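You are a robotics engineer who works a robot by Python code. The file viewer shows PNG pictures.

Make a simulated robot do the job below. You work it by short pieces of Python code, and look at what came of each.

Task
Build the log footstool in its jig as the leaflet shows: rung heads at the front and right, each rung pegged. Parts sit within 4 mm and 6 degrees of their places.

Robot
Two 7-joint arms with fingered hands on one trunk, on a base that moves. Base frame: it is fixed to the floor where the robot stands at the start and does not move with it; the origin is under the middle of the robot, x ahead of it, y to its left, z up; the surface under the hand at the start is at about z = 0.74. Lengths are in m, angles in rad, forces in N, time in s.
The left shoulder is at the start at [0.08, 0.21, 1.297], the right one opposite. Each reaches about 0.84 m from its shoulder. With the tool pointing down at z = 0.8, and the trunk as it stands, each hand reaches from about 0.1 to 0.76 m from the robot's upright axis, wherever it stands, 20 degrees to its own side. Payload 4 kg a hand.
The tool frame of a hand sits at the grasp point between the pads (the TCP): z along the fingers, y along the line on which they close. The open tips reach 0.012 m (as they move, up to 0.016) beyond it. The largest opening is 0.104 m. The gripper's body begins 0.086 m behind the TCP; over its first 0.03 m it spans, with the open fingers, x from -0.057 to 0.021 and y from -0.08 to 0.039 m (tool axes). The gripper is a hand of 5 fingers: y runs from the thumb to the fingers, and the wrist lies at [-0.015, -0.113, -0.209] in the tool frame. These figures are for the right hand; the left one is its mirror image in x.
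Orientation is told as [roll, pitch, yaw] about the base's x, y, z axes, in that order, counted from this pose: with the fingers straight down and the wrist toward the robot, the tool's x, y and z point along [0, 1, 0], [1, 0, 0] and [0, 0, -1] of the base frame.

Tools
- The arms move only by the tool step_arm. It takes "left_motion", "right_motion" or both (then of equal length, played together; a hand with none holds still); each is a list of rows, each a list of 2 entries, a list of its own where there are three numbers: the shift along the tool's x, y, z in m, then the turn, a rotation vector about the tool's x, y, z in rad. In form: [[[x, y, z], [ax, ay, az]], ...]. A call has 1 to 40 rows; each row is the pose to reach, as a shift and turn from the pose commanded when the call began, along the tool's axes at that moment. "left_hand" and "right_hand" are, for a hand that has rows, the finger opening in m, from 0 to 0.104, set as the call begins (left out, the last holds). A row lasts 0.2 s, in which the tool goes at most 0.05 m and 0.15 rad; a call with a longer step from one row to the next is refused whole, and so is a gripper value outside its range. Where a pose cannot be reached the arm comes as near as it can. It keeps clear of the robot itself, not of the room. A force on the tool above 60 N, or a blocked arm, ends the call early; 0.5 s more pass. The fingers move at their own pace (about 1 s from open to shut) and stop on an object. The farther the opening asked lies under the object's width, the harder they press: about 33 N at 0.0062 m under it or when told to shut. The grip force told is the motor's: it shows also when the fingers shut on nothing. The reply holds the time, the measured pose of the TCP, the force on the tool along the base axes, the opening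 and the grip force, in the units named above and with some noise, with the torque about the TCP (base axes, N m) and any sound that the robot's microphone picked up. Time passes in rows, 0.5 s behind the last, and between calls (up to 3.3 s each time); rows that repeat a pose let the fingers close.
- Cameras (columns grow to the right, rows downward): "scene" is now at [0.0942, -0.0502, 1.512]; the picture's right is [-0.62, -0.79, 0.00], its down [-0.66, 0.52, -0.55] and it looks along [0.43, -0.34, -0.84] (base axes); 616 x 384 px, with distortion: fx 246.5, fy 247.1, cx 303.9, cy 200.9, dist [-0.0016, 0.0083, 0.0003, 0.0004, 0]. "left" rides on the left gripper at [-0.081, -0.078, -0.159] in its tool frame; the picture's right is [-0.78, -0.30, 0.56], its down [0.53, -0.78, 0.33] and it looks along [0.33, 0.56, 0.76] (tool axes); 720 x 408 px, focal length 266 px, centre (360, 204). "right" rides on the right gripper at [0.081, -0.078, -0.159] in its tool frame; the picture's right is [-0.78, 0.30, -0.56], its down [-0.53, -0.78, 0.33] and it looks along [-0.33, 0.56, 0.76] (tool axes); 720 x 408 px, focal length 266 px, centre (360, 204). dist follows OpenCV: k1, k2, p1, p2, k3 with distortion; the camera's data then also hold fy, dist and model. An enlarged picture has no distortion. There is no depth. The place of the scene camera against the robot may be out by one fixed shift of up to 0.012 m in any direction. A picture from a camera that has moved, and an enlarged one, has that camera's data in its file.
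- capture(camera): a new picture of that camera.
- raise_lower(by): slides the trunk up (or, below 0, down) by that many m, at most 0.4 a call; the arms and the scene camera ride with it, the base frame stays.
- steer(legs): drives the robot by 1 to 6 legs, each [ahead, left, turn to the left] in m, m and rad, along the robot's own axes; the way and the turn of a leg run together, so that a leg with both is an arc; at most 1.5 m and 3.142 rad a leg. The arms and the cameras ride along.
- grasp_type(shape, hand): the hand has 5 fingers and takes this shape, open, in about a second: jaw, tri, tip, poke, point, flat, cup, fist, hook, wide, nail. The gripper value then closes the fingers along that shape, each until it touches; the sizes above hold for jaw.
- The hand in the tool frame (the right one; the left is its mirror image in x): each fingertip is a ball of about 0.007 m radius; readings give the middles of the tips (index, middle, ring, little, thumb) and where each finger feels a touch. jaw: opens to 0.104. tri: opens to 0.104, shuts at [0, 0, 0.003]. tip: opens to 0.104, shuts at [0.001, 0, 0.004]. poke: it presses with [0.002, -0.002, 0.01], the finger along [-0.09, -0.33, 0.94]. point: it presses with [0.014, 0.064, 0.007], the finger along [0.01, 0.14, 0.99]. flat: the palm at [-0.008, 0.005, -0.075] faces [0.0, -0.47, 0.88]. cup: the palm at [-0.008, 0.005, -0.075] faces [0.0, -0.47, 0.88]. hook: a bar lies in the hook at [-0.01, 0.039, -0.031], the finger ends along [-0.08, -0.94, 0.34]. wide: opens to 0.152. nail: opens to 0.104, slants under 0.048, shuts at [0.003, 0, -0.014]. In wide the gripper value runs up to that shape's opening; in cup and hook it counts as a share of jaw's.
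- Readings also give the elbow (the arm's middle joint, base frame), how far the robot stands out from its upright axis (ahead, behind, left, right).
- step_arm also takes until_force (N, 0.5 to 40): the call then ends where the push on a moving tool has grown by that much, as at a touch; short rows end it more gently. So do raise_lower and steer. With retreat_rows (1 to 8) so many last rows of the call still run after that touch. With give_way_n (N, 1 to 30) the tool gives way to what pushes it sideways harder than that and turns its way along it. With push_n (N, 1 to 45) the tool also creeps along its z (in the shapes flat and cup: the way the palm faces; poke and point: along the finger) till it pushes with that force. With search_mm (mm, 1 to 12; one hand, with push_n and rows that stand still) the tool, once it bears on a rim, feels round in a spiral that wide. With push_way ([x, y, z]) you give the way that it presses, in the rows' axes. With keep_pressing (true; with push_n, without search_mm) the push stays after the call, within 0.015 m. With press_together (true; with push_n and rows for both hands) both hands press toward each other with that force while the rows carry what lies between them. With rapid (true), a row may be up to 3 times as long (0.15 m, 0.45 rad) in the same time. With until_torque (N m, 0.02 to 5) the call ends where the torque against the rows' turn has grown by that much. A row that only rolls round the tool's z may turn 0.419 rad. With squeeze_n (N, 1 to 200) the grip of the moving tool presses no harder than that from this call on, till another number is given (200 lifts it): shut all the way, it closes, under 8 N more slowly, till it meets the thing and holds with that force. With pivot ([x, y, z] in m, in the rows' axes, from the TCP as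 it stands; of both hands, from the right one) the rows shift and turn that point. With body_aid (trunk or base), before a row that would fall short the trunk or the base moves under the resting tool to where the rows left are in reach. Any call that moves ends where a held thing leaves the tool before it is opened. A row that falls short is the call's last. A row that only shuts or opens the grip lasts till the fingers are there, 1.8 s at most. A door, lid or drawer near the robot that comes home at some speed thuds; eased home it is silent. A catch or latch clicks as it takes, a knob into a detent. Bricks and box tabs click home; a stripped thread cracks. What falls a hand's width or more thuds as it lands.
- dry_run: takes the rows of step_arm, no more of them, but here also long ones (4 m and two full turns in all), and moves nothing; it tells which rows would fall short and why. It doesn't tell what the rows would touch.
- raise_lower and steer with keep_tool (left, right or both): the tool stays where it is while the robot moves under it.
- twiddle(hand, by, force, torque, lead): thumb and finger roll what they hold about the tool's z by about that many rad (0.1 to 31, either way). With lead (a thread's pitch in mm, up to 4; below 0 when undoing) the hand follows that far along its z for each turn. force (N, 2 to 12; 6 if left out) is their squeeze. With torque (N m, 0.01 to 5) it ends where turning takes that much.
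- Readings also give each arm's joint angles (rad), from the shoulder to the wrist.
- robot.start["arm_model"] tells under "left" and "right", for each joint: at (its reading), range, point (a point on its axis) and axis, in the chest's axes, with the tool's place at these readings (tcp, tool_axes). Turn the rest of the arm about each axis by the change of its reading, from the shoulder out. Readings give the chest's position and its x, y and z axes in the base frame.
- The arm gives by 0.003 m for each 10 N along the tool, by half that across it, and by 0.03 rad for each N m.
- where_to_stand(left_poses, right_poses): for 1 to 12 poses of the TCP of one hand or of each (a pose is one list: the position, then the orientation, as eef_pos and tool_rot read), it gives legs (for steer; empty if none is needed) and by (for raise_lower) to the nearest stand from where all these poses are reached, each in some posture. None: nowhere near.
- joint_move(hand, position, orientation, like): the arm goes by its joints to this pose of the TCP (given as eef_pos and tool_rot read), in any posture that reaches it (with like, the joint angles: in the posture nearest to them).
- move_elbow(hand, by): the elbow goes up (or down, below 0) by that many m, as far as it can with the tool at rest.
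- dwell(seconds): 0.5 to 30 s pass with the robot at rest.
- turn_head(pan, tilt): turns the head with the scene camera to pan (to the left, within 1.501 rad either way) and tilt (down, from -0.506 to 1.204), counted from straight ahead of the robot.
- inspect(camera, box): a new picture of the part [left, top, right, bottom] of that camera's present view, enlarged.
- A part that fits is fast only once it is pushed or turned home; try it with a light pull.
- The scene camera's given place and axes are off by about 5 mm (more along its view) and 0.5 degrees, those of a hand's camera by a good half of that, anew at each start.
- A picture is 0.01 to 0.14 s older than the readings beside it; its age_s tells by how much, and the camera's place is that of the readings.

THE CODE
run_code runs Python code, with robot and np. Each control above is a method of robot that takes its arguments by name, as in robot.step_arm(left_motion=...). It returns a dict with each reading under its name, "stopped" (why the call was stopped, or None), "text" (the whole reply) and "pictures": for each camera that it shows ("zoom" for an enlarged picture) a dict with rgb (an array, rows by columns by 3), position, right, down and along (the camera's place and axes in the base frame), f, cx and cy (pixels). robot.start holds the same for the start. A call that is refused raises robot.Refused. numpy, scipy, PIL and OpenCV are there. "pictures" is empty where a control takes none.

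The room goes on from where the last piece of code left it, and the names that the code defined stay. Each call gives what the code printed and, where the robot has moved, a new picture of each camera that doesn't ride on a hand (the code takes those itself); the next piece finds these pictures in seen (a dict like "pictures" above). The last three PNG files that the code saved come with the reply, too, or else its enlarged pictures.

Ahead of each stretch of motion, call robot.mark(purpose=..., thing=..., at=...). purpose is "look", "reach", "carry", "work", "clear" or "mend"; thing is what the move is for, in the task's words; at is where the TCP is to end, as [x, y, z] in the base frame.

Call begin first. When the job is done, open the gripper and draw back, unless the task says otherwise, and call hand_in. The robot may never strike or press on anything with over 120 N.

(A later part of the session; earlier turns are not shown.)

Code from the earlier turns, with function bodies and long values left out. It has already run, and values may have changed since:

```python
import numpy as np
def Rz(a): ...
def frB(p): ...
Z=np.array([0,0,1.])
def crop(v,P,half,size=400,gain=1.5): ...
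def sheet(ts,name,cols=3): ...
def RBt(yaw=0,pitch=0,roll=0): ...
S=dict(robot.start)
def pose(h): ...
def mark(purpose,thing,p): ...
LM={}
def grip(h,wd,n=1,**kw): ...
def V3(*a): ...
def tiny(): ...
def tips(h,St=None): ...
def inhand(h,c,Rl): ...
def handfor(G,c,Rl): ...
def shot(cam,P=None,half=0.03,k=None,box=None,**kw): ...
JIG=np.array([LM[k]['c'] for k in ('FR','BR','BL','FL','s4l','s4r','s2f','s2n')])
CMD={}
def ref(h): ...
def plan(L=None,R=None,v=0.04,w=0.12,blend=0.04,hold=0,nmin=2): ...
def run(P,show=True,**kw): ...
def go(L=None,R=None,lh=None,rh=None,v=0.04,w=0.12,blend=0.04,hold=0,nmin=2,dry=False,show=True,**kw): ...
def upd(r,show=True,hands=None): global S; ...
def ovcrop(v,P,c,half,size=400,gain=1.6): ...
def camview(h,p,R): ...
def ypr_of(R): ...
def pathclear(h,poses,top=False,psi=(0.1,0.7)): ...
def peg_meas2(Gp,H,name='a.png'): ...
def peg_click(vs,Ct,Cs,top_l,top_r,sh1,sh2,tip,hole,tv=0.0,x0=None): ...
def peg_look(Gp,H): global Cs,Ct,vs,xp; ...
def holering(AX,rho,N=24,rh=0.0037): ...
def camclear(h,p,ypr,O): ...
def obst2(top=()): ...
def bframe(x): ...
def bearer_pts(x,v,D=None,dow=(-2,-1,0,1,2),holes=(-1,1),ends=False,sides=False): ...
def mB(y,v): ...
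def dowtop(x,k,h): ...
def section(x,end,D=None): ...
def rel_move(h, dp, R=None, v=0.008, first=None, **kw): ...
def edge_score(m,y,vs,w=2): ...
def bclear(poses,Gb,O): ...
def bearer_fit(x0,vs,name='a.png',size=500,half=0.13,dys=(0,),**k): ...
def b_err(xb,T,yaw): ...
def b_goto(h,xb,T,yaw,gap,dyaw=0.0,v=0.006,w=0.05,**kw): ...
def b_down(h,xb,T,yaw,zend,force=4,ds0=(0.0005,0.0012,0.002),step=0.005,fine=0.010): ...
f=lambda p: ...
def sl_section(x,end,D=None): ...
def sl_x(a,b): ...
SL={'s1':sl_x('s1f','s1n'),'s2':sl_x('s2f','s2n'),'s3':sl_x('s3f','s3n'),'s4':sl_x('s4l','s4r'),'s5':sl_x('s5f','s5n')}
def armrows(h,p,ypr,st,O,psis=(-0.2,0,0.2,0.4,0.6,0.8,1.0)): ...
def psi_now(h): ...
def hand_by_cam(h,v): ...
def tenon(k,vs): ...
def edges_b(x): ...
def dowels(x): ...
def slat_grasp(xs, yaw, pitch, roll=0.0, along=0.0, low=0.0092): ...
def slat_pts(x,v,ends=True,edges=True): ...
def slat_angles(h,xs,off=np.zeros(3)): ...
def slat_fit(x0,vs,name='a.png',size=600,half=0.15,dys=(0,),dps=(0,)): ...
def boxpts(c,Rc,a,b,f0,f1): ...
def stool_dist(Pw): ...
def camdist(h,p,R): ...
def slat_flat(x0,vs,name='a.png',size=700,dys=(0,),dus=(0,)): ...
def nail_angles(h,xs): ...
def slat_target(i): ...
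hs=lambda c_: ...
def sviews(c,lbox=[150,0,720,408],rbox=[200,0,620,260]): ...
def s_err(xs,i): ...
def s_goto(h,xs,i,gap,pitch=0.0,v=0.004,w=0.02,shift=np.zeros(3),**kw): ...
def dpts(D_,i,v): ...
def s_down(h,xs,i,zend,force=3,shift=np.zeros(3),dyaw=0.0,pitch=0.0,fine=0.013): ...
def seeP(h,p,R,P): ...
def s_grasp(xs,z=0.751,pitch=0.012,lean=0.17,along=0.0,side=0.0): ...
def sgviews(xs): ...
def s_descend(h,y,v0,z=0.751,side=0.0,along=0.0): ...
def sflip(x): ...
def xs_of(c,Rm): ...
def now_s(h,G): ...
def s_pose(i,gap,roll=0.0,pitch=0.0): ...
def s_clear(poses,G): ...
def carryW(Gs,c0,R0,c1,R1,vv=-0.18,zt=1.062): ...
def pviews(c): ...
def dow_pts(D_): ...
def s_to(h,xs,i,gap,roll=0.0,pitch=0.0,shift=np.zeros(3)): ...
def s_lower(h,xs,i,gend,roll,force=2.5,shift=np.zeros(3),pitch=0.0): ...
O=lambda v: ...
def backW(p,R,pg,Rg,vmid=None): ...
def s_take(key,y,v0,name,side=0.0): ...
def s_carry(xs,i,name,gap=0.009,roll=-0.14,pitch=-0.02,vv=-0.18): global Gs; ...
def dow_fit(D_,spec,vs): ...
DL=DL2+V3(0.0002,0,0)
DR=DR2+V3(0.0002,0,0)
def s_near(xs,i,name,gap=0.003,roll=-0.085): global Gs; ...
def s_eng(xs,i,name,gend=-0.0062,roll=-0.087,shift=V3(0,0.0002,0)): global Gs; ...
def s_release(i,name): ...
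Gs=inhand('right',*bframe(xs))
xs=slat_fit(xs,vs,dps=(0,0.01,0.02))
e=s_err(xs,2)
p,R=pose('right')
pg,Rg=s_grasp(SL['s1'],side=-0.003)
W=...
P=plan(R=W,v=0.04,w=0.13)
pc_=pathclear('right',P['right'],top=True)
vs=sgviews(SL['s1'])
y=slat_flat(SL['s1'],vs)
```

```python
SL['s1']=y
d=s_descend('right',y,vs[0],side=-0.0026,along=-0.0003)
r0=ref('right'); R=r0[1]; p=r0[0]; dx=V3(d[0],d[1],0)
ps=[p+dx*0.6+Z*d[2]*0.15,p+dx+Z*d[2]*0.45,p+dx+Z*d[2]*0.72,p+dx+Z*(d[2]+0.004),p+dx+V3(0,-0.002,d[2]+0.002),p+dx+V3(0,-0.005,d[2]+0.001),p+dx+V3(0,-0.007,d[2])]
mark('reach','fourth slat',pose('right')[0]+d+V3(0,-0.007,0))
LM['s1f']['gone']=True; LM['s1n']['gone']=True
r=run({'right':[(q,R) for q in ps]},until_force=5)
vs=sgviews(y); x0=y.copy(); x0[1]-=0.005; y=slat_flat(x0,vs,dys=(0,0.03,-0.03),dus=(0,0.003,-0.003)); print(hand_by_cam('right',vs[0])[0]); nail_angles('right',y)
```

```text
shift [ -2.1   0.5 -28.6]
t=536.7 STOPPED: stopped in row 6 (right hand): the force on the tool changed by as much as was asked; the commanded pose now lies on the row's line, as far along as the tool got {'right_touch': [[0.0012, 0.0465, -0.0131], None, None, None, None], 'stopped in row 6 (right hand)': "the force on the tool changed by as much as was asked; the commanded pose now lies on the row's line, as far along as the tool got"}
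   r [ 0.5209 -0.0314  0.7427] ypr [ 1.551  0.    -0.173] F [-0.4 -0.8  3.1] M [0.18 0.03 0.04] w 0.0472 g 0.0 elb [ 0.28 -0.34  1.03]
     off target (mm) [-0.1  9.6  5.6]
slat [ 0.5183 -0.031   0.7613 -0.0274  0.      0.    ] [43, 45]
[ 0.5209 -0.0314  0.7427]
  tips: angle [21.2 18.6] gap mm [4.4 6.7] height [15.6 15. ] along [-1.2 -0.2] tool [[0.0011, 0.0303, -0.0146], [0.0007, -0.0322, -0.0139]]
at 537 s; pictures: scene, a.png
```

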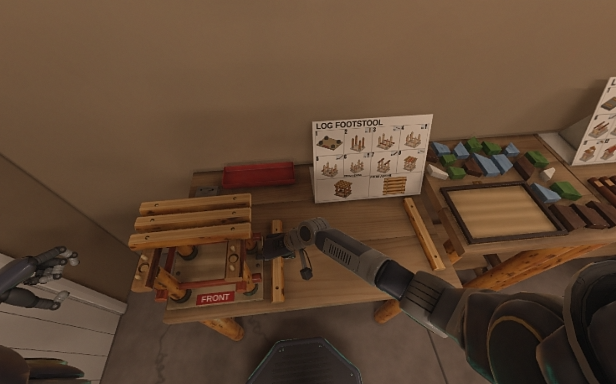

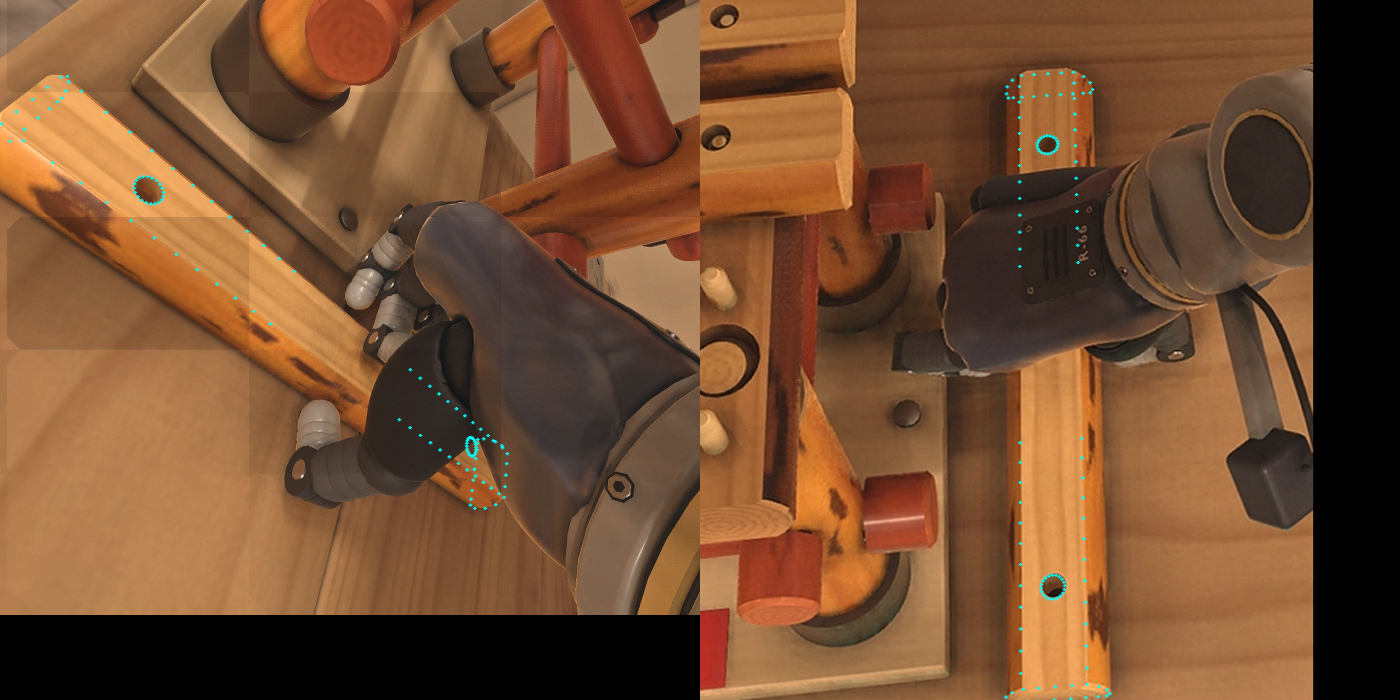

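```python
CMD['right']=None; p,R=pose('right'); R=RBt(y[3]+np.pi/2,0.008,-0.17)
ds=[V3(0.0003,-0.001,0.0025),V3(0.0006,-0.004,0.002),V3(0.0008,-0.008,0.0005),V3(0.0008,-0.011,-0.002),V3(0.0008,-0.0125,-0.0045)]
mark('mend','fourth slat',p+ds[-1])
r=run({'right':[(p+q,R) for q in ds]},until_force=5)
vs=sgviews(y); x0=y.copy(); x0[1]-=0.007; y=slat_flat(x0,vs,dys=(0,0.03,-0.03),dus=(0,0.003,-0.003)); print(hand_by_cam('right',vs[0])[0]); nail_angles('right',y)
```

```text
t=538.1  {'right_touch': [[0.0009, 0.0255, -0.0128], [-0.0094, 0.0179, -0.0231], None, None, None]}
   r [ 0.5212 -0.0444  0.7371] ypr [ 1.54   0.018 -0.172] F [0.6 1.  2.4] M [ 0.03 -0.   -0.01] w 0.0479 g 0.1 elb [ 0.27 -0.34  1.03]
     off target (mm) [-0.6 -0.5 -1.1]
slat [ 0.5184 -0.0376  0.7613 -0.0247  0.      0.    ] [49, 71]
[ 0.5212 -0.0444  0.7371]
  tips: angle [9.8 8.7] gap mm [-1.9 11.5] height [ 8.4 10. ] along [-1.  -0.3] tool [[0.0018, 0.032, -0.0137], [0.0007, -0.0322, -0.0139]]
at 538 s; pictures: scene, a.png
```

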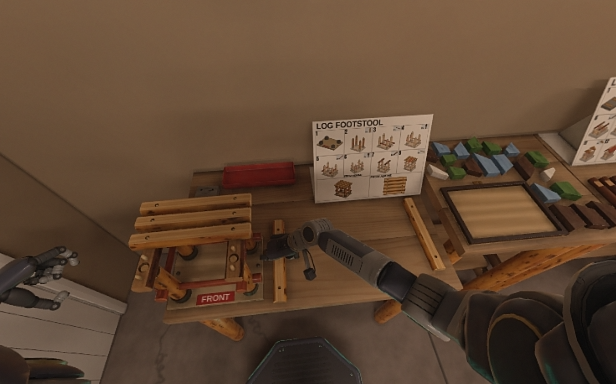

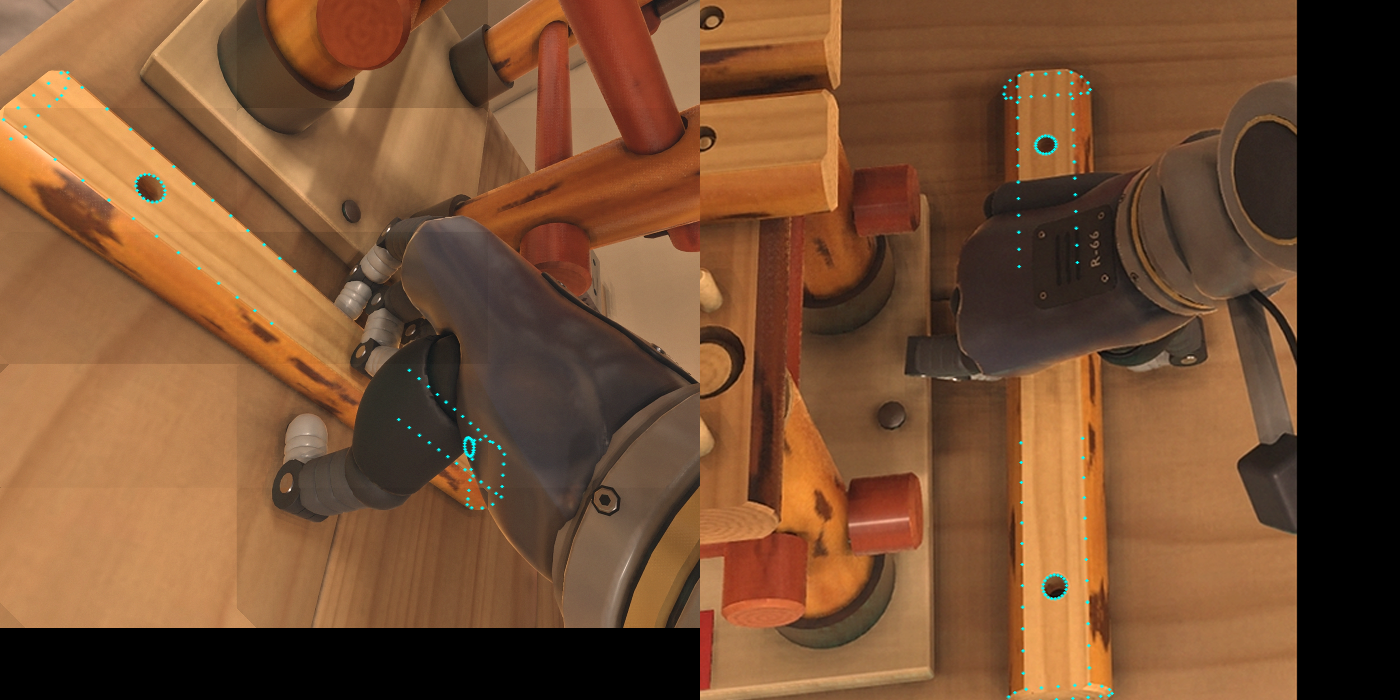

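```python
CMD['right']=None; p,R=pose('right'); R=RBt(y[3]+np.pi/2,0.008,-0.172)
mark('reach','fourth slat',p+V3(0.0003,0.005,-0.0012))
run({'right':[(p+V3(0.0002,0.002,-0.0006),R),(p+V3(0.0003,0.004,-0.0012),R),(p+V3(0.0003,0.005,-0.0014),R)]},right_hand=0.0,squeeze_n=7.9)
nail_angles('right',y)
hts=tips('right')[[0,4],2]-0.7412
assert 0.033<S['right_gripper_width']<0.041 and hts.mean()<0.0098
p,R=ref('right'); mark('carry','fourth slat',p+V3(0,-0.003,0.012))
run({'right':[(p+V3(0,-0.25*d,d),R) for d in (0.001,0.003,0.007,0.011,0.012)]})
vs=sgviews(y); x0=y.copy(); x0[2]+=0.0105; x0[1]=pose('right')[0][1]-0.0005
xs=slat_fit(x0,vs,size=700,dps=(0,0.03,-0.03),dys=(0,-0.02)); nail_angles('right',xs)
```

```text
t=538.9  {'right_touch': [None, [-0.0087, 0.0151, -0.0244], None, None, None]}
   r [ 0.5212 -0.041   0.7354] ypr [ 1.548  0.007 -0.171] F [-2.  -2.2  4. ] M [ 0.1  -0.04  0.02] w 0.0447 g 0.1 elb [ 0.28 -0.34  1.03]
     off target (mm) [-0.3 -1.6 -0.3]
  tips: angle [ 6.7 10.3] gap mm [0.  1.5] height [7.2 9.2] along [-0.9 -1.7] tool [[0.0014, 0.0308, -0.0138], [0.002, -0.0255, -0.0155]]
Traceback (most recent call last):
  File "code274", line 6, in <module>
    assert 0.033<S['right_gripper_width']<0.041 and hts.mean()<0.0098
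           ^^^^^^^^^^^^^^^^^^^^^^^^^^^^^^^^^^^^^^^^^^^^^^^^^^^^^^^^^^
AssertionError
at 539 s; pictures: scene
```

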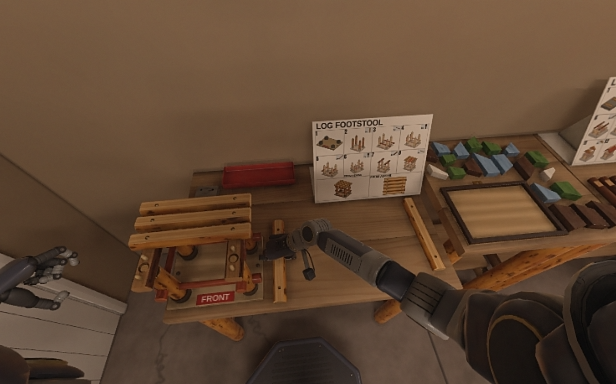

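```python
r=robot.capture(camera='right'); upd(r,True,['right']); print(S['right_fingertips'])
vs=sgviews(y); y=slat_flat(y,vs,dys=(0,0.02,-0.02),dus=(0,0.003,-0.003)); print(hand_by_cam('right',vs[0])[0]); nail_angles('right',y)
```

```text
t=538.9  {'taken': ''}
   r [ 0.5212 -0.041   0.7354] ypr [ 1.548  0.007 -0.171] F [-2.  -2.2  4. ] M [ 0.1  -0.04  0.02] w 0.0447 g 0.1 elb [ 0.28 -0.34  1.03]
[[0.0014, 0.0308, -0.0138], [-0.0094, -0.0047, -0.0478], [-0.0254, -0.0076, -0.0563], [-0.0358, -0.0097, -0.0606], [0.002, -0.0255, -0.0155]]
slat [ 0.5182 -0.0382  0.7613 -0.0191  0.      0.    ] [39, 33]
[ 0.5212 -0.041   0.7354]
  tips: angle [ 6.6 10.5] gap mm [0.6 0.9] height [7.2 9.2] along [-0.5 -1.6] tool [[0.0014, 0.0308, -0.0138], [0.002, -0.0255, -0.0155]]
at 539 s; pictures: a.png
```

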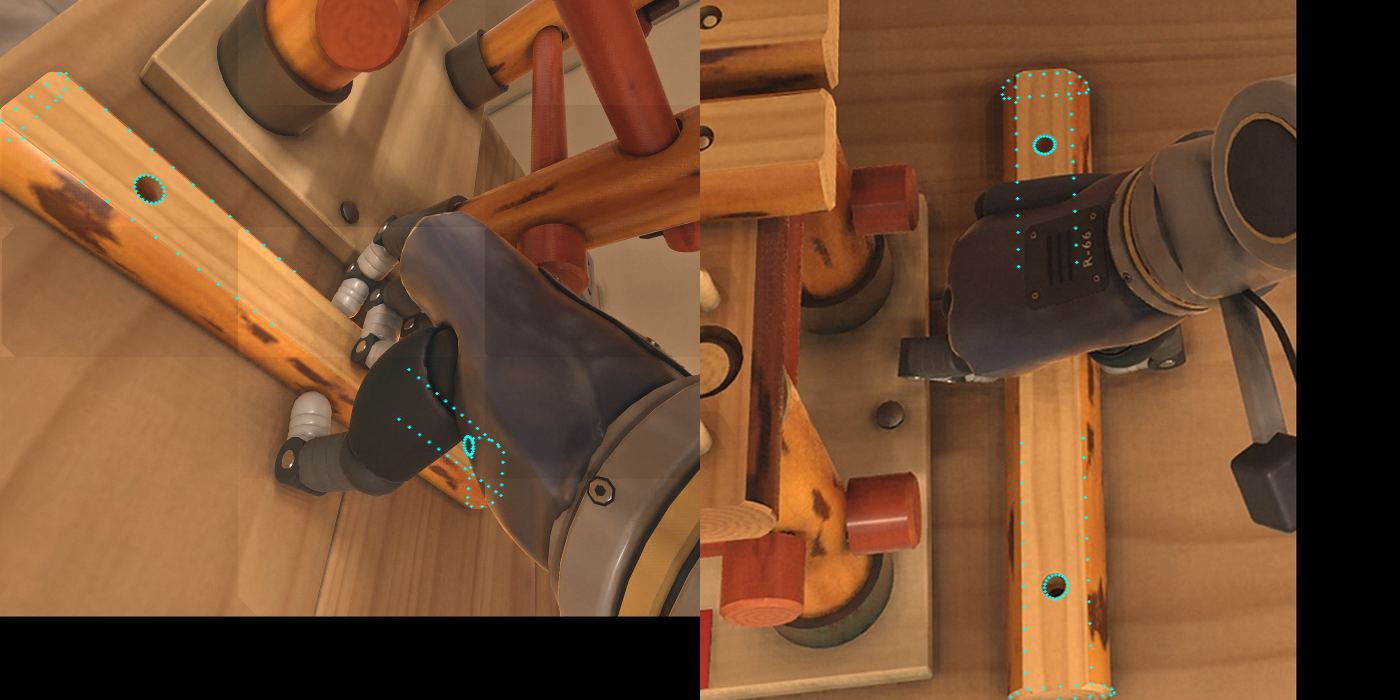

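```python
CMD['right']=None; p,R=pose('right')
run({'right':[(p+V3(0.0002,0.0005,0.0003),R),(p+V3(0.0004,0.001,0.0005),R),(p+V3(0.0004,0.001,0.0005),R)]})
nail_angles('right',y)
hts=tips('right')[[0,4],2]-0.7412
assert 0.033<S['right_gripper_width']<0.040 and hts.mean()<0.0102 and S['right_grasp_force']>5
p,R=ref('right'); mark('carry','fourth slat',p+V3(0,-0.003,0.012))
run({'right':[(p+V3(0,-0.25*d,d),R) for d in (0.001,0.003,0.007,0.011,0.012)]})
vs=sgviews(y); x0=y.copy(); x0[2]+=0.0105; x0[1]=pose('right')[0][1]+0.0005
xs=slat_fit(x0,vs,size=700,dps=(0,0.03,-0.03),dys=(0,-0.02)); nail_angles('right',xs)
```

```text
t=540.3  {'right_touch': [[0.0025, 0.0212, -0.0145], None, None, None, [0.0005, -0.0188, -0.013]]}
   r [ 0.5205 -0.0372  0.7355] ypr [ 1.55   0.009 -0.17 ] F [-1.3 -0.2  1.9] M [-0.    0.01 -0.03] w 0.0383 g 3.1 elb [ 0.28 -0.34  1.03]
     off target (mm) [-1.1  2.8 -0.4]
  tips: angle [ 9.4 12.7] gap mm [ 1.  -3.4] height [8.7 9.3] along [-1.6 -0.7] tool [[0.0014, 0.0272, -0.0152], [0.0004, -0.0248, -0.0152]]
Traceback (most recent call last):
  File "code276", line 5, in <module>
    assert 0.033<S['right_gripper_width']<0.040 and hts.mean()<0.0102 and S['right_grasp_force']>5
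           ^^^^^^^^^^^^^^^^^^^^^^^^^^^^^^^^^^^^^^^^^^^^^^^^^^^^^^^^^^^^^^^^^^^^^^^^^^^^^^^^^^^^^^^
AssertionError
at 540 s; pictures: scene
```

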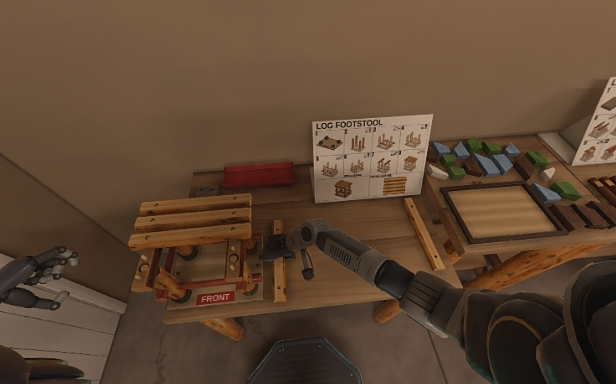

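```python
upd(robot.dwell(seconds=0.6),True,['right']); nail_angles('right',y); tiny()
```

```text
t=540.9  {'right_mean force': [-0.54, 0.31, 1.61], 'right_touch': [[0.0013, 0.0222, -0.014], None, None, None, [0.0005, -0.0187, -0.0126]]}
   r [ 0.5205 -0.0373  0.7355] ypr [ 1.55   0.009 -0.17 ] F [-1.5  0.4  1.4] M [ 0.02 -0.03  0.01] w 0.0383 g 4.0 elb [ 0.28 -0.34  1.03]
  tips: angle [ 9.5 12.6] gap mm [ 0.9 -3.3] height [8.7 9.3] along [-1.6 -0.7] tool [[0.0014, 0.0272, -0.0152], [0.0004, -0.0248, -0.0152]]
at 541 s; pictures: scene, t.png
```

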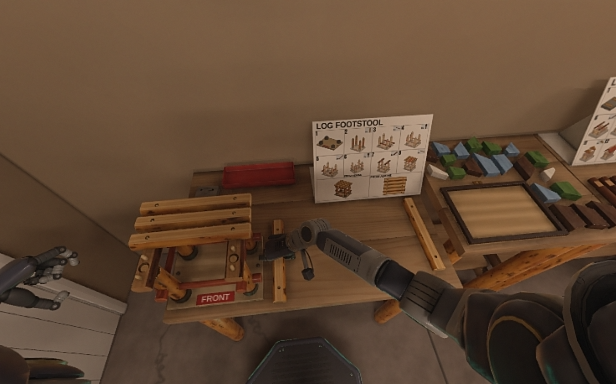

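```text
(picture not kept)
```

```python
CMD['right']=None; p,R=pose('right')
run({'right':[(p,R)]*2},right_hand=0.0,squeeze_n=7.9); nail_angles('right',y); tiny()
```

```text
t=541.4  {'right_mean force': [-0.76, -0.02, 1.94], 'right_touch': [[0.0022, 0.0221, -0.0128], None, None, None, [0.0013, -0.0195, -0.0135]]}
   r [ 0.5205 -0.0374  0.7355] ypr [ 1.55   0.011 -0.17 ] F [-0.4 -1.1  1.3] M [-0.01 -0.    0.01] w 0.0383 g 3.3 elb [ 0.28 -0.34  1.03]
     off target (mm) [ 0.  -0.1  0. ]
  tips: angle [ 6.  12.7] gap mm [-0.1 -3.3] height [6.9 9.4] along [-0.5 -0.6] tool [[0.0007, 0.0265, -0.0133], [0.0004, -0.0248, -0.0152]]
at 541 s; pictures: scene, t.png
```

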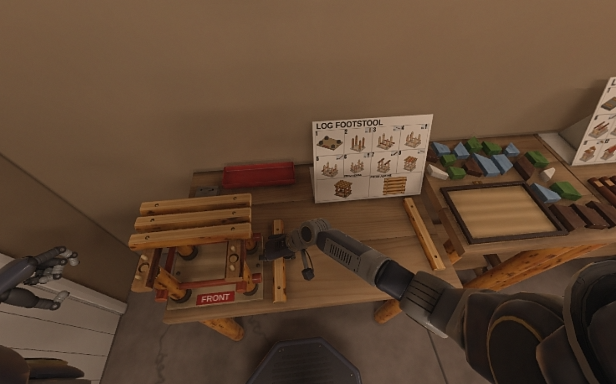

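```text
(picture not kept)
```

```python
CMD['right']=None; p,R=pose('right'); mark('mend','fourth slat',p+V3(0,-0.0015,0))
run({'right':[(p+V3(0.0002,-0.0008,0),R),(p+V3(0.0004,-0.0015,-0.0002),R)]},right_hand=0.045)
grip('right',0.0,n=2,squeeze_n=7.9); CMD['right']=None
nail_angles('right',y); tiny()
```

```text
t=542.7  {'right_touch': [None, [-0.0098, 0.0147, -0.0241], None, None, None]}
   r [ 0.5226 -0.0387  0.7349] ypr [ 1.549  0.009 -0.172] F [-0.4 -0.2  3.2] M [ 0.08 -0.01  0.01] w 0.0451 g 0.1 elb [ 0.28 -0.34  1.03]
     off target (mm) [ 1.6  0.2 -0.4]
t=544.2  {'right_mean force': [0.05, 0.05, 2.34], 'right_touch': [[0.0013, 0.0197, -0.0135], None, None, None, [0.0002, -0.0198, -0.0113]]}
   r [ 0.5222 -0.0387  0.7348] ypr [ 1.548  0.011 -0.169] F [-0.4 -1.   2.2] M [-0.08 -0.01 -0.03] w 0.0356 g 8.1 elb [ 0.28 -0.34  1.03]
  tips: angle [6.5 9. ] gap mm [-3.2 -0.5] height [6.8 8.2] along [ 0.2 -0.6] tool [[0.0016, 0.0247, -0.014], [0.002, -0.0266, -0.015]]
at 544 s; pictures: scene, t.png
```

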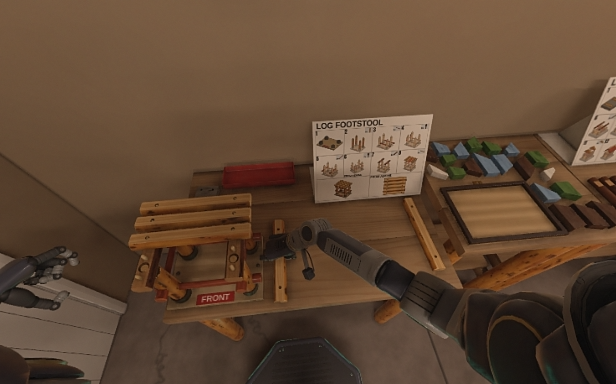

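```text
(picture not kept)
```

```python
p,R=ref('right'); mark('carry','fourth slat',p+V3(0,-0.003,0.012))
run({'right':[(p+V3(0,-0.25*d,d),R) for d in (0.001,0.003,0.007,0.011,0.012)]})
vs=sgviews(y); x0=y.copy(); x0[2]+=0.0115; x0[1]=pose('right')[0][1]-0.0005
xs=slat_fit(x0,vs,size=700,dps=(0,0.03,-0.03),dys=(0,-0.02)); nail_angles('right',xs)
```

```text
t=545.8  {'right_touch': [[0.0013, 0.0198, -0.0122], None, None, None, [-0.0006, -0.02, -0.0103]]}
   r [ 0.523  -0.0417  0.7454] ypr [ 1.55   0.01  -0.168] F [-0.4 -0.4 -1. ] M [-0.    0.01  0.  ] w 0.0348 g 8.3 elb [ 0.27 -0.34  1.03]
     off target (mm) [ 0.8  0.  -1.4]
slat [ 0.52   -0.0425  0.7716 -0.0092 -0.0176  0.0094] [41, 75] moved in hand [ 0.0019 -0.0003 -0.0012  0.0099 -0.0176  0.0094]
  tips: angle [ 6.7 10.7] gap mm [-2.3 -2.6] height [6.9 8.6] along [-1.6 -1.3] tool [[0.0022, 0.0243, -0.0142], [0.0013, -0.0256, -0.0148]]
at 546 s; pictures: scene, a.png
```

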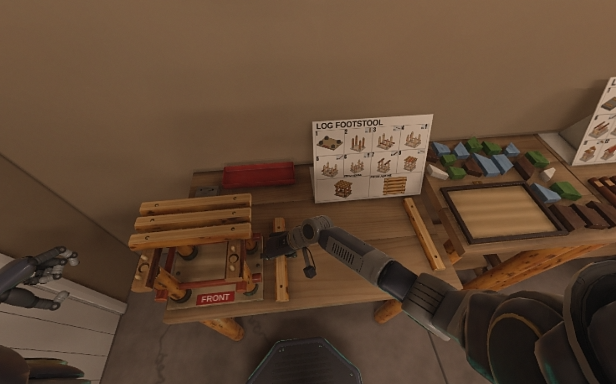

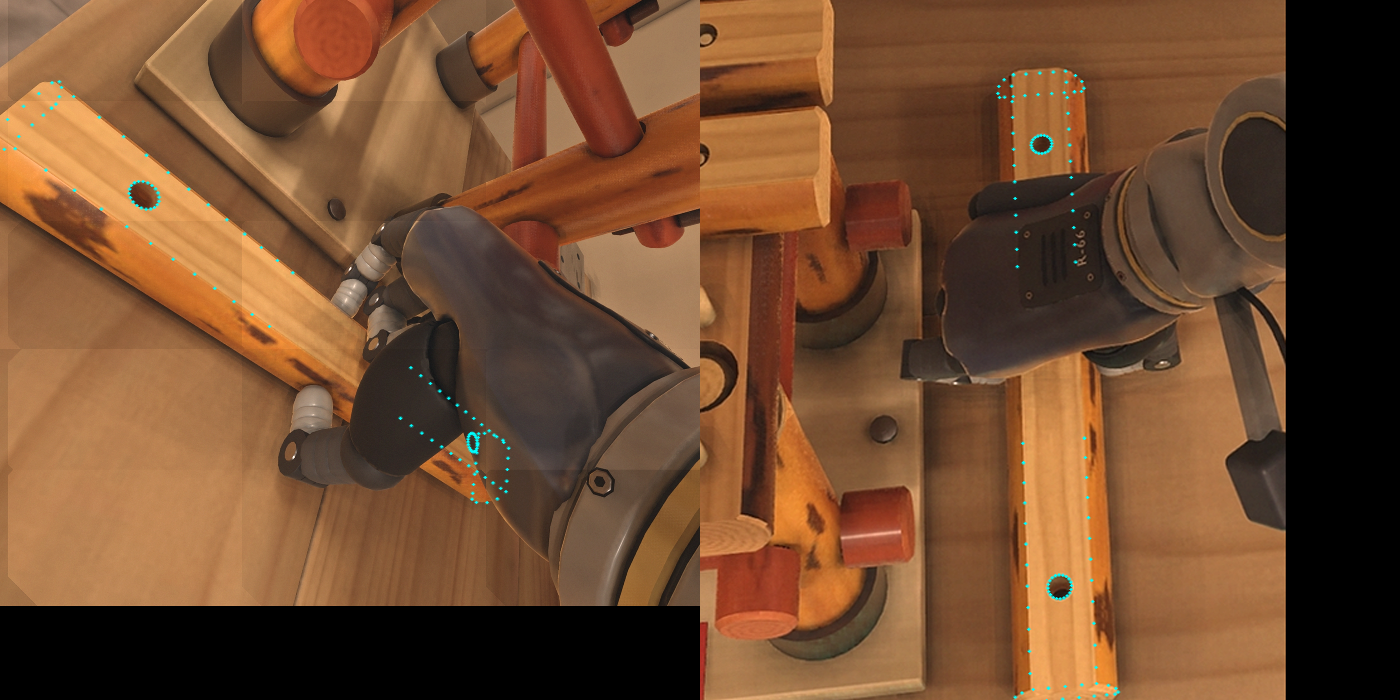

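```python
def carryW(Gs,c0,R0,c1,R1,vv=-0.18,zt=1.06):
    y0=np.arctan2(R0[1,0],R0[0,0])%(2*np.pi); y1=np.arctan2(R1[1,0],R1[0,0])
    f=lambda t: Rz(y0+(y1-y0)*t)
    um=0.525
    return [(*handfor(Gs,c0+V3(0.003,min(0,vv-c0[1])*0.4,0.05),f(0.03)),0.03),(*handfor(Gs,V3(0.535,min(vv,c0[1]),1.025),f(0.62)),0.05),(*handfor(Gs,V3(um,-0.07,zt),f(0.88)),0.05),
       (*handfor(Gs,V3(c1[0]+0.003,c1[1]-0.02,zt-0.008),R1),0.025),handfor(Gs,c1,R1)]
xsf=sflip(xs); c0,R0=bframe(xsf); Gs=inhand('right',c0,R0); c1,R1=s_pose(1,0.009,-0.11,-0.02)
W=carryW(Gs,c0,R0,c1,R1); P=plan(R=W,v=0.028,w=0.11); print(s_clear(P['right'],Gs)); print(pathclear('right',P['right'],top=True))
print(np.round(np.array([x[0] for x in P['right']]),3)[:12])
print('cams apart',np.linalg.norm(camview('right',*W[-1])['position']-camview('left',*pose('left'))['position']), camview('right',*W[-1])['position'])
go(R=W,v=0.028,w=0.11,dry=True); tiny()
```

```text
[0.034, 0.045, 0.062, 0.074, 0.074, 0.07, 0.066, 0.063, 0.061, 0.06, 0.059, 0.052, 0.037, 0.025, 0.031, 0.037, 0.041, 0.042, 0.04, 0.039, 0.037, 0.036, 0.034, 0.03, 0.018, 0.006, 0.003]
[[0.138 0.15  0.169 0.188 0.203 0.214 0.226 0.239 0.251 0.265 0.276 0.278 0.27  0.253 0.233 0.215 0.198 0.183 0.17  0.16  0.151 0.145 0.141 0.138 0.133 0.13
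  0.128]
 [1.252 1.213 1.161 1.109 1.057 1.014 0.94  0.852 0.773 0.702 0.641 0.597 0.517 0.402 0.297 0.226 0.189 0.169 0.163 0.159 0.157 0.159 0.165 0.179 0.216 0.247
  0.258]]
[[ 0.523 -0.046  0.75 ]
 [ 0.523 -0.058  0.761]
 [ 0.524 -0.077  0.778]
 [ 0.526 -0.095  0.799]
 [ 0.527 -0.108  0.822]
 [ 0.528 -0.118  0.846]
 [ 0.53  -0.128  0.87 ]
 [ 0.531 -0.138  0.893]
 [ 0.532 -0.148  0.917]
 [ 0.534 -0.157  0.94 ]
 [ 0.535 -0.166  0.964]
 [ 0.535 -0.167  0.984]]
cams apart 0.17001196912834324 [0.3634 0.2548 1.1377]
dry 27 rows: every row is in reach
right
at 546 s; pictures: scene, t.png
```

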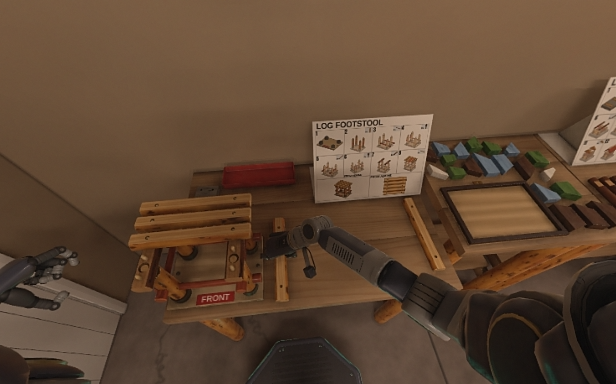

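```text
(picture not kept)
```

```python
def pviews(c):
    return [shot('right',box=[0,0,560,408],k=4,verbose=False),shot('scene',np.vstack([JIG,c+V3(0.03,0.15,0),c+V3(0.03,-0.15,0),V3(0.38,0.28,0.99),V3(0.61,0.0,0.99)]),k=6,verbose=False),shot('left',box=[360,0,720,330],k=5,verbose=False)]
xs,vs=s_carry(xs,1,'fourth slat',roll=-0.11)
```

```text
27 [0.034, 0.045, 0.062, 0.074, 0.074, 0.07, 0.066, 0.063, 0.061, 0.06, 0.059, 0.052, 0.037, 0.025, 0.031, 0.037, 0.041, 0.042, 0.04, 0.039, 0.037, 0.036, 0.034, 0.03, 0.018, 0.006, 0.003] [0.128 0.157]
t=551.7  {'right_touch': [[0.0012, 0.0196, -0.0115], None, None, None, [0.0004, -0.0198, -0.009]]}
   r [0.4535 0.153  0.999 ] ypr [-0.005 -0.086 -0.119] F [-0.2  0.5 -0.9] M [ 0.    0.   -0.01] w 0.0339 g 7.5 elb [ 0.34 -0.13  1.12]
     off target (mm) [-0.2 -0.4  0.9]
slat [ 0.4512  0.1546  1.0242  1.5594 -0.0171 -0.0692] [38, 39, 51] moved in hand [ 0.0011  0.     -0.001  -0.0205 -0.007  -0.0032]
  hole bottoms minus dowel tips (mm): left [ 2.  -1.8 10.6] right [-1.7  0.3  7.3] pitch -0.017 roll -0.069
  tips: angle [ 8.2 11.3] gap mm [-3.6 -1.6] height [7.4 9.1] along [1.9 1.7] tool [[0.0021, 0.0235, -0.0127], [0.0019, -0.0259, -0.0152]]
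at 552 s; pictures: scene, a.png
```

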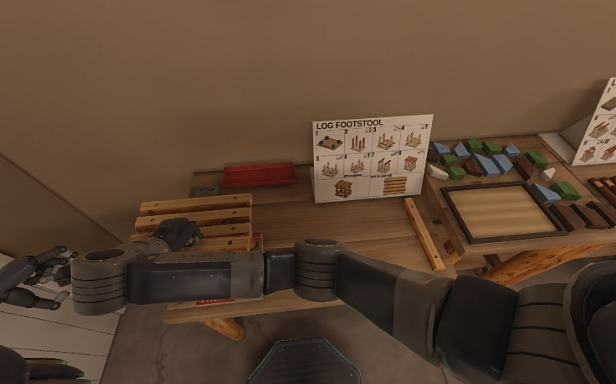

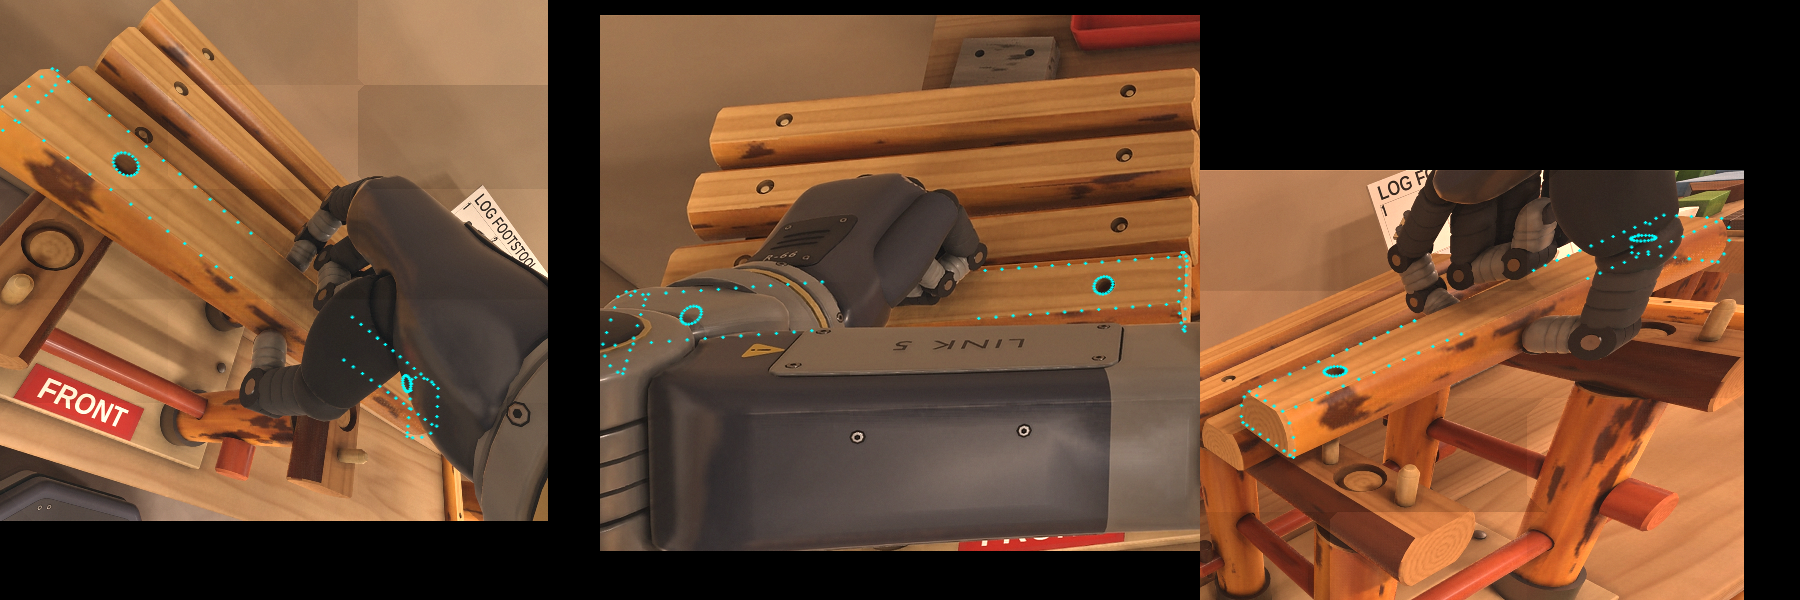

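```python
DR2=dow_fit(DR,[((0,),()),((),(2,3,4)),((0,),())],vs)
DL2=dow_fit(DL,[((0,),(3,4)),((),(3,4)),((0,),())],vs)
print(np.round((DL2-DL)*1000,1)[:2],np.round((DR2-DR)*1000,1)[:2])
vl=vs[2]
sheet([ovcrop(vl,dow_pts(DL2),DL[0]+V3(0.02,0,0.01),0.05,500,1.8),ovcrop(vs[0],dow_pts(DL2),DL[0],0.04,500,1.8),ovcrop(vl,dow_pts(DR2),DR[0],0.05,500,1.8),ovcrop(vs[0],dow_pts(DR2),DR[0],0.04,500,1.8)],'b.png',4)
assert np.abs(DL2-DL).max()<0.002 and np.abs(DR2-DR).max()<0.002
DL,DR=DL2,DR2
xs,vs=s_near(xs,1,'fourth slat')
```

```text
fit n [2, 28, 9] of [16, 42, 16] med 0.57 sd [0.0001 0.0002 0.0022]
[-0.0002  0.0002 -0.0008]
  fit n [23, 16, 16] of [44, 28, 16] med 0.19 sd [0.     0.0001 0.0008]
[ 0.0001 -0.0003 -0.0019]
[[ 0.1 -0.1  0. ]
 [ 0.1 -0.2  0. ]] [[-0.2  0.2  0. ]
 [-0.2  0.2  0. ]]
t=552.8  {'right_touch': [[0.0003, 0.0195, -0.0109], None, None, None, [0.0004, -0.0198, -0.0096]]}
   r [0.4561 0.1533 0.9926] ypr [ 0.006 -0.102 -0.141] F [-0.6  0.7 -0.8] M [ 0.02 -0.    0.01] w 0.0339 g 7.8 elb [ 0.33 -0.13  1.12]
     off target (mm) [ 2.6 -0.5 -0. ]
slat [ 0.4524  0.1558  1.0173  1.5585  0.0063 -0.0885] [39, 28, 31] moved in hand [-0.0009  0.0003 -0.0004 -0.0099  0.0017 -0.0031]
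  hole bottoms minus dowel tips (mm): left [ 3.7 -0.8  1.4] right [0.  0.8 2.7] pitch 0.006 roll -0.088
  tips: angle [ 8.5 12.6] gap mm [-2.7 -2.4] height [7.7 9.5] along [1.9 1.1] tool [[0.0021, 0.0235, -0.0127], [0.0019, -0.0259, -0.0152]]
at 553 s; pictures: scene, b.png, a.png
```

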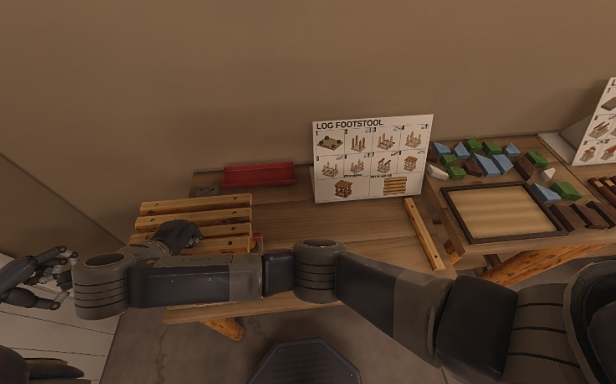

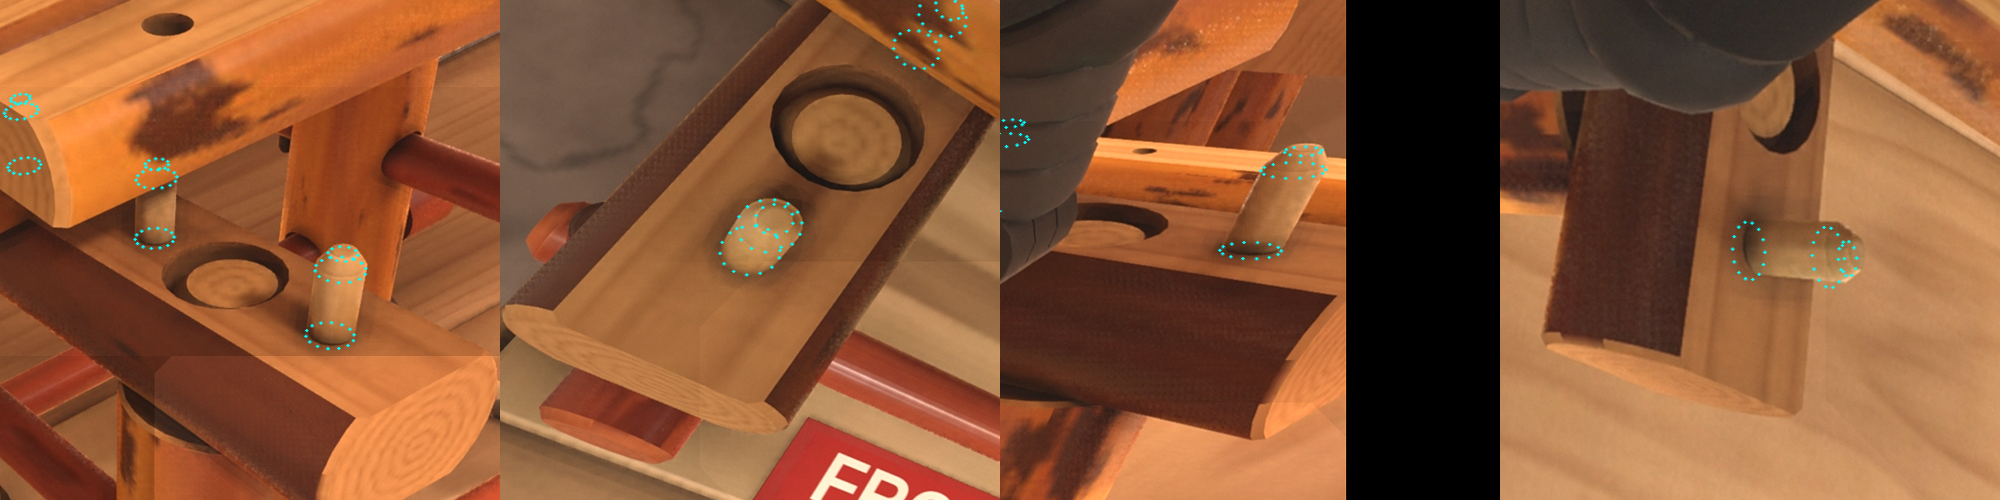

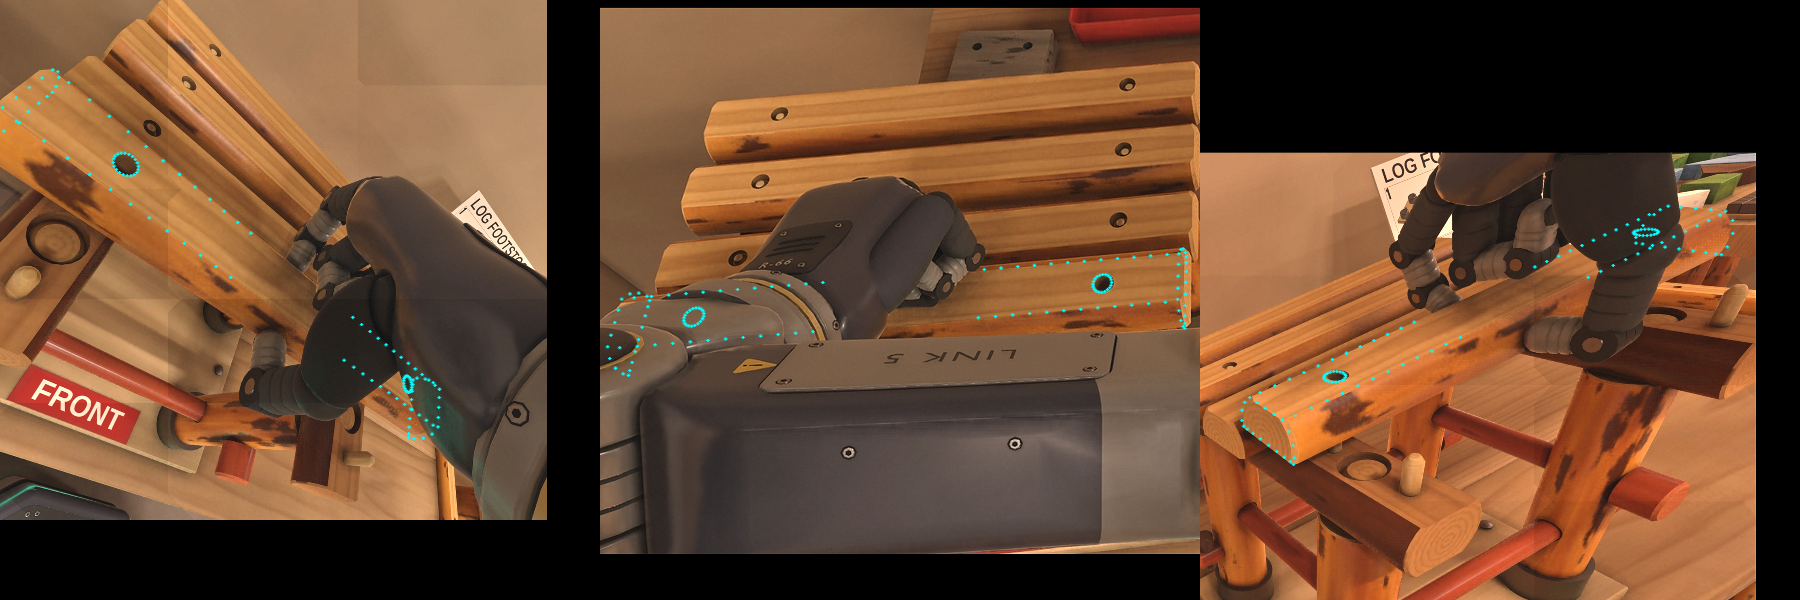

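```python
for dy in (0,0.01,0.02):
    x1=xs.copy(); x1[3]+=dy; t_=slat_fit(x1,vs,name=None); s_err(t_,1)
O=np.vstack([slat_pts(xs,vs[0])[0],sl_section(xs,1)[::2],sl_section(xs,-1)[::2],dow_pts(DL),dow_pts(DR)])
sheet([ovcrop(vs[2],O,DL[1]+Z*0.025,0.06,640,2.0),ovcrop(vs[0],O,DL[1]+Z*0.03,0.06,640,2.0),ovcrop(vs[1],O,DR[1]+Z*0.035,0.06,640,2.0)],'a.png')
```

```text
slat [ 0.4525  0.1558  1.0171  1.56    0.0038 -0.09  ] [38, 29, 38] moved in hand [ 0.0001 -0.     -0.0002  0.0015 -0.0025 -0.0016]
  hole bottoms minus dowel tips (mm): left [ 3.6 -0.8  1.5] right [0.3 0.9 2.3] pitch 0.004 roll -0.090
slat [ 0.4524  0.1558  1.0173  1.5579  0.0064 -0.0917] [45, 26, 31] moved in hand [-0.0001 -0.      0.     -0.0106  0.0001 -0.0033]
  hole bottoms minus dowel tips (mm): left [ 3.7 -0.8  1.4] right [-0.   0.8  2.8] pitch 0.006 roll -0.092
slat [ 0.4525  0.1558  1.0173  1.559   0.0059 -0.09  ] [40, 27, 33] moved in hand [ 0.     -0.     -0.     -0.0195 -0.0004 -0.0016]
  hole bottoms minus dowel tips (mm): left [ 3.7 -0.8  1.4] right [0.1 0.8 2.7] pitch 0.006 roll -0.090
at 553 s; pictures: a.png
```

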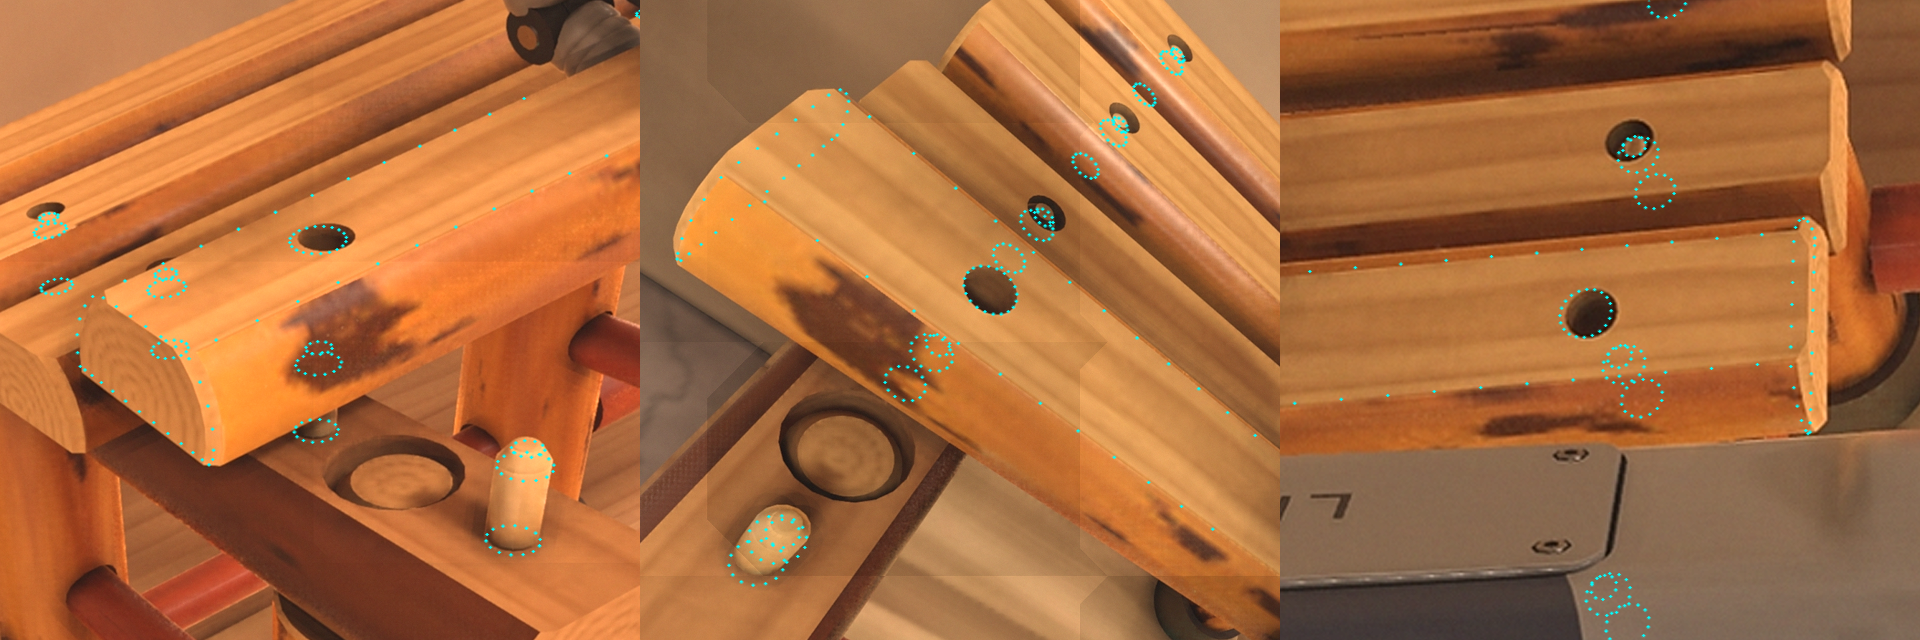

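```python
xs[0]-=0.0004; xs[3]+=0.004; xs[1]-=0.0005
xs,vs=s_near(xs,1,'fourth slat',gap=0.002)
O=np.vstack([slat_pts(xs,vs[0])[0],sl_section(xs,1)[::2],sl_section(xs,-1)[::2],dow_pts(DL),dow_pts(DR)])
sheet([ovcrop(vs[2],O,DL[1]+Z*0.025,0.06,640,2.0),ovcrop(vs[0],O,DL[1]+Z*0.03,0.06,640,2.0),ovcrop(vs[1],O,DR[1]+Z*0.035,0.06,640,2.0)],'a.png')
```

```text
t=553.5  {'right_touch': [[0.0, 0.0195, -0.011], None, None, None, [0.0002, -0.0199, -0.0095]]}
   r [0.4531 0.1546 0.9921] ypr [ 0.022 -0.101 -0.141] F [ 0.   0.9 -1.9] M [0.01 0.02 0.03] w 0.0347 g 7.8 elb [ 0.33 -0.13  1.12]
     off target (mm) [-0.2  0.5 -0.4]
slat [ 0.4493  0.1573  1.0184  1.5933  0.0001 -0.1299] [41, 23, 38] moved in hand [ 0.0003  0.0007  0.0016  0.0148 -0.0062 -0.0424]
  hole bottoms minus dowel tips (mm): left [-2.1  0.8  3.2] right [1.2 2.5 3.3] pitch 0.000 roll -0.130
  tips: angle [ 5.9 11.2] gap mm [-3.3 -2. ] height [6.5 9. ] along [0.9 1.3] tool [[0.0017, 0.0236, -0.0141], [0.0019, -0.0259, -0.0152]]
at 554 s; pictures: scene, a.png
```

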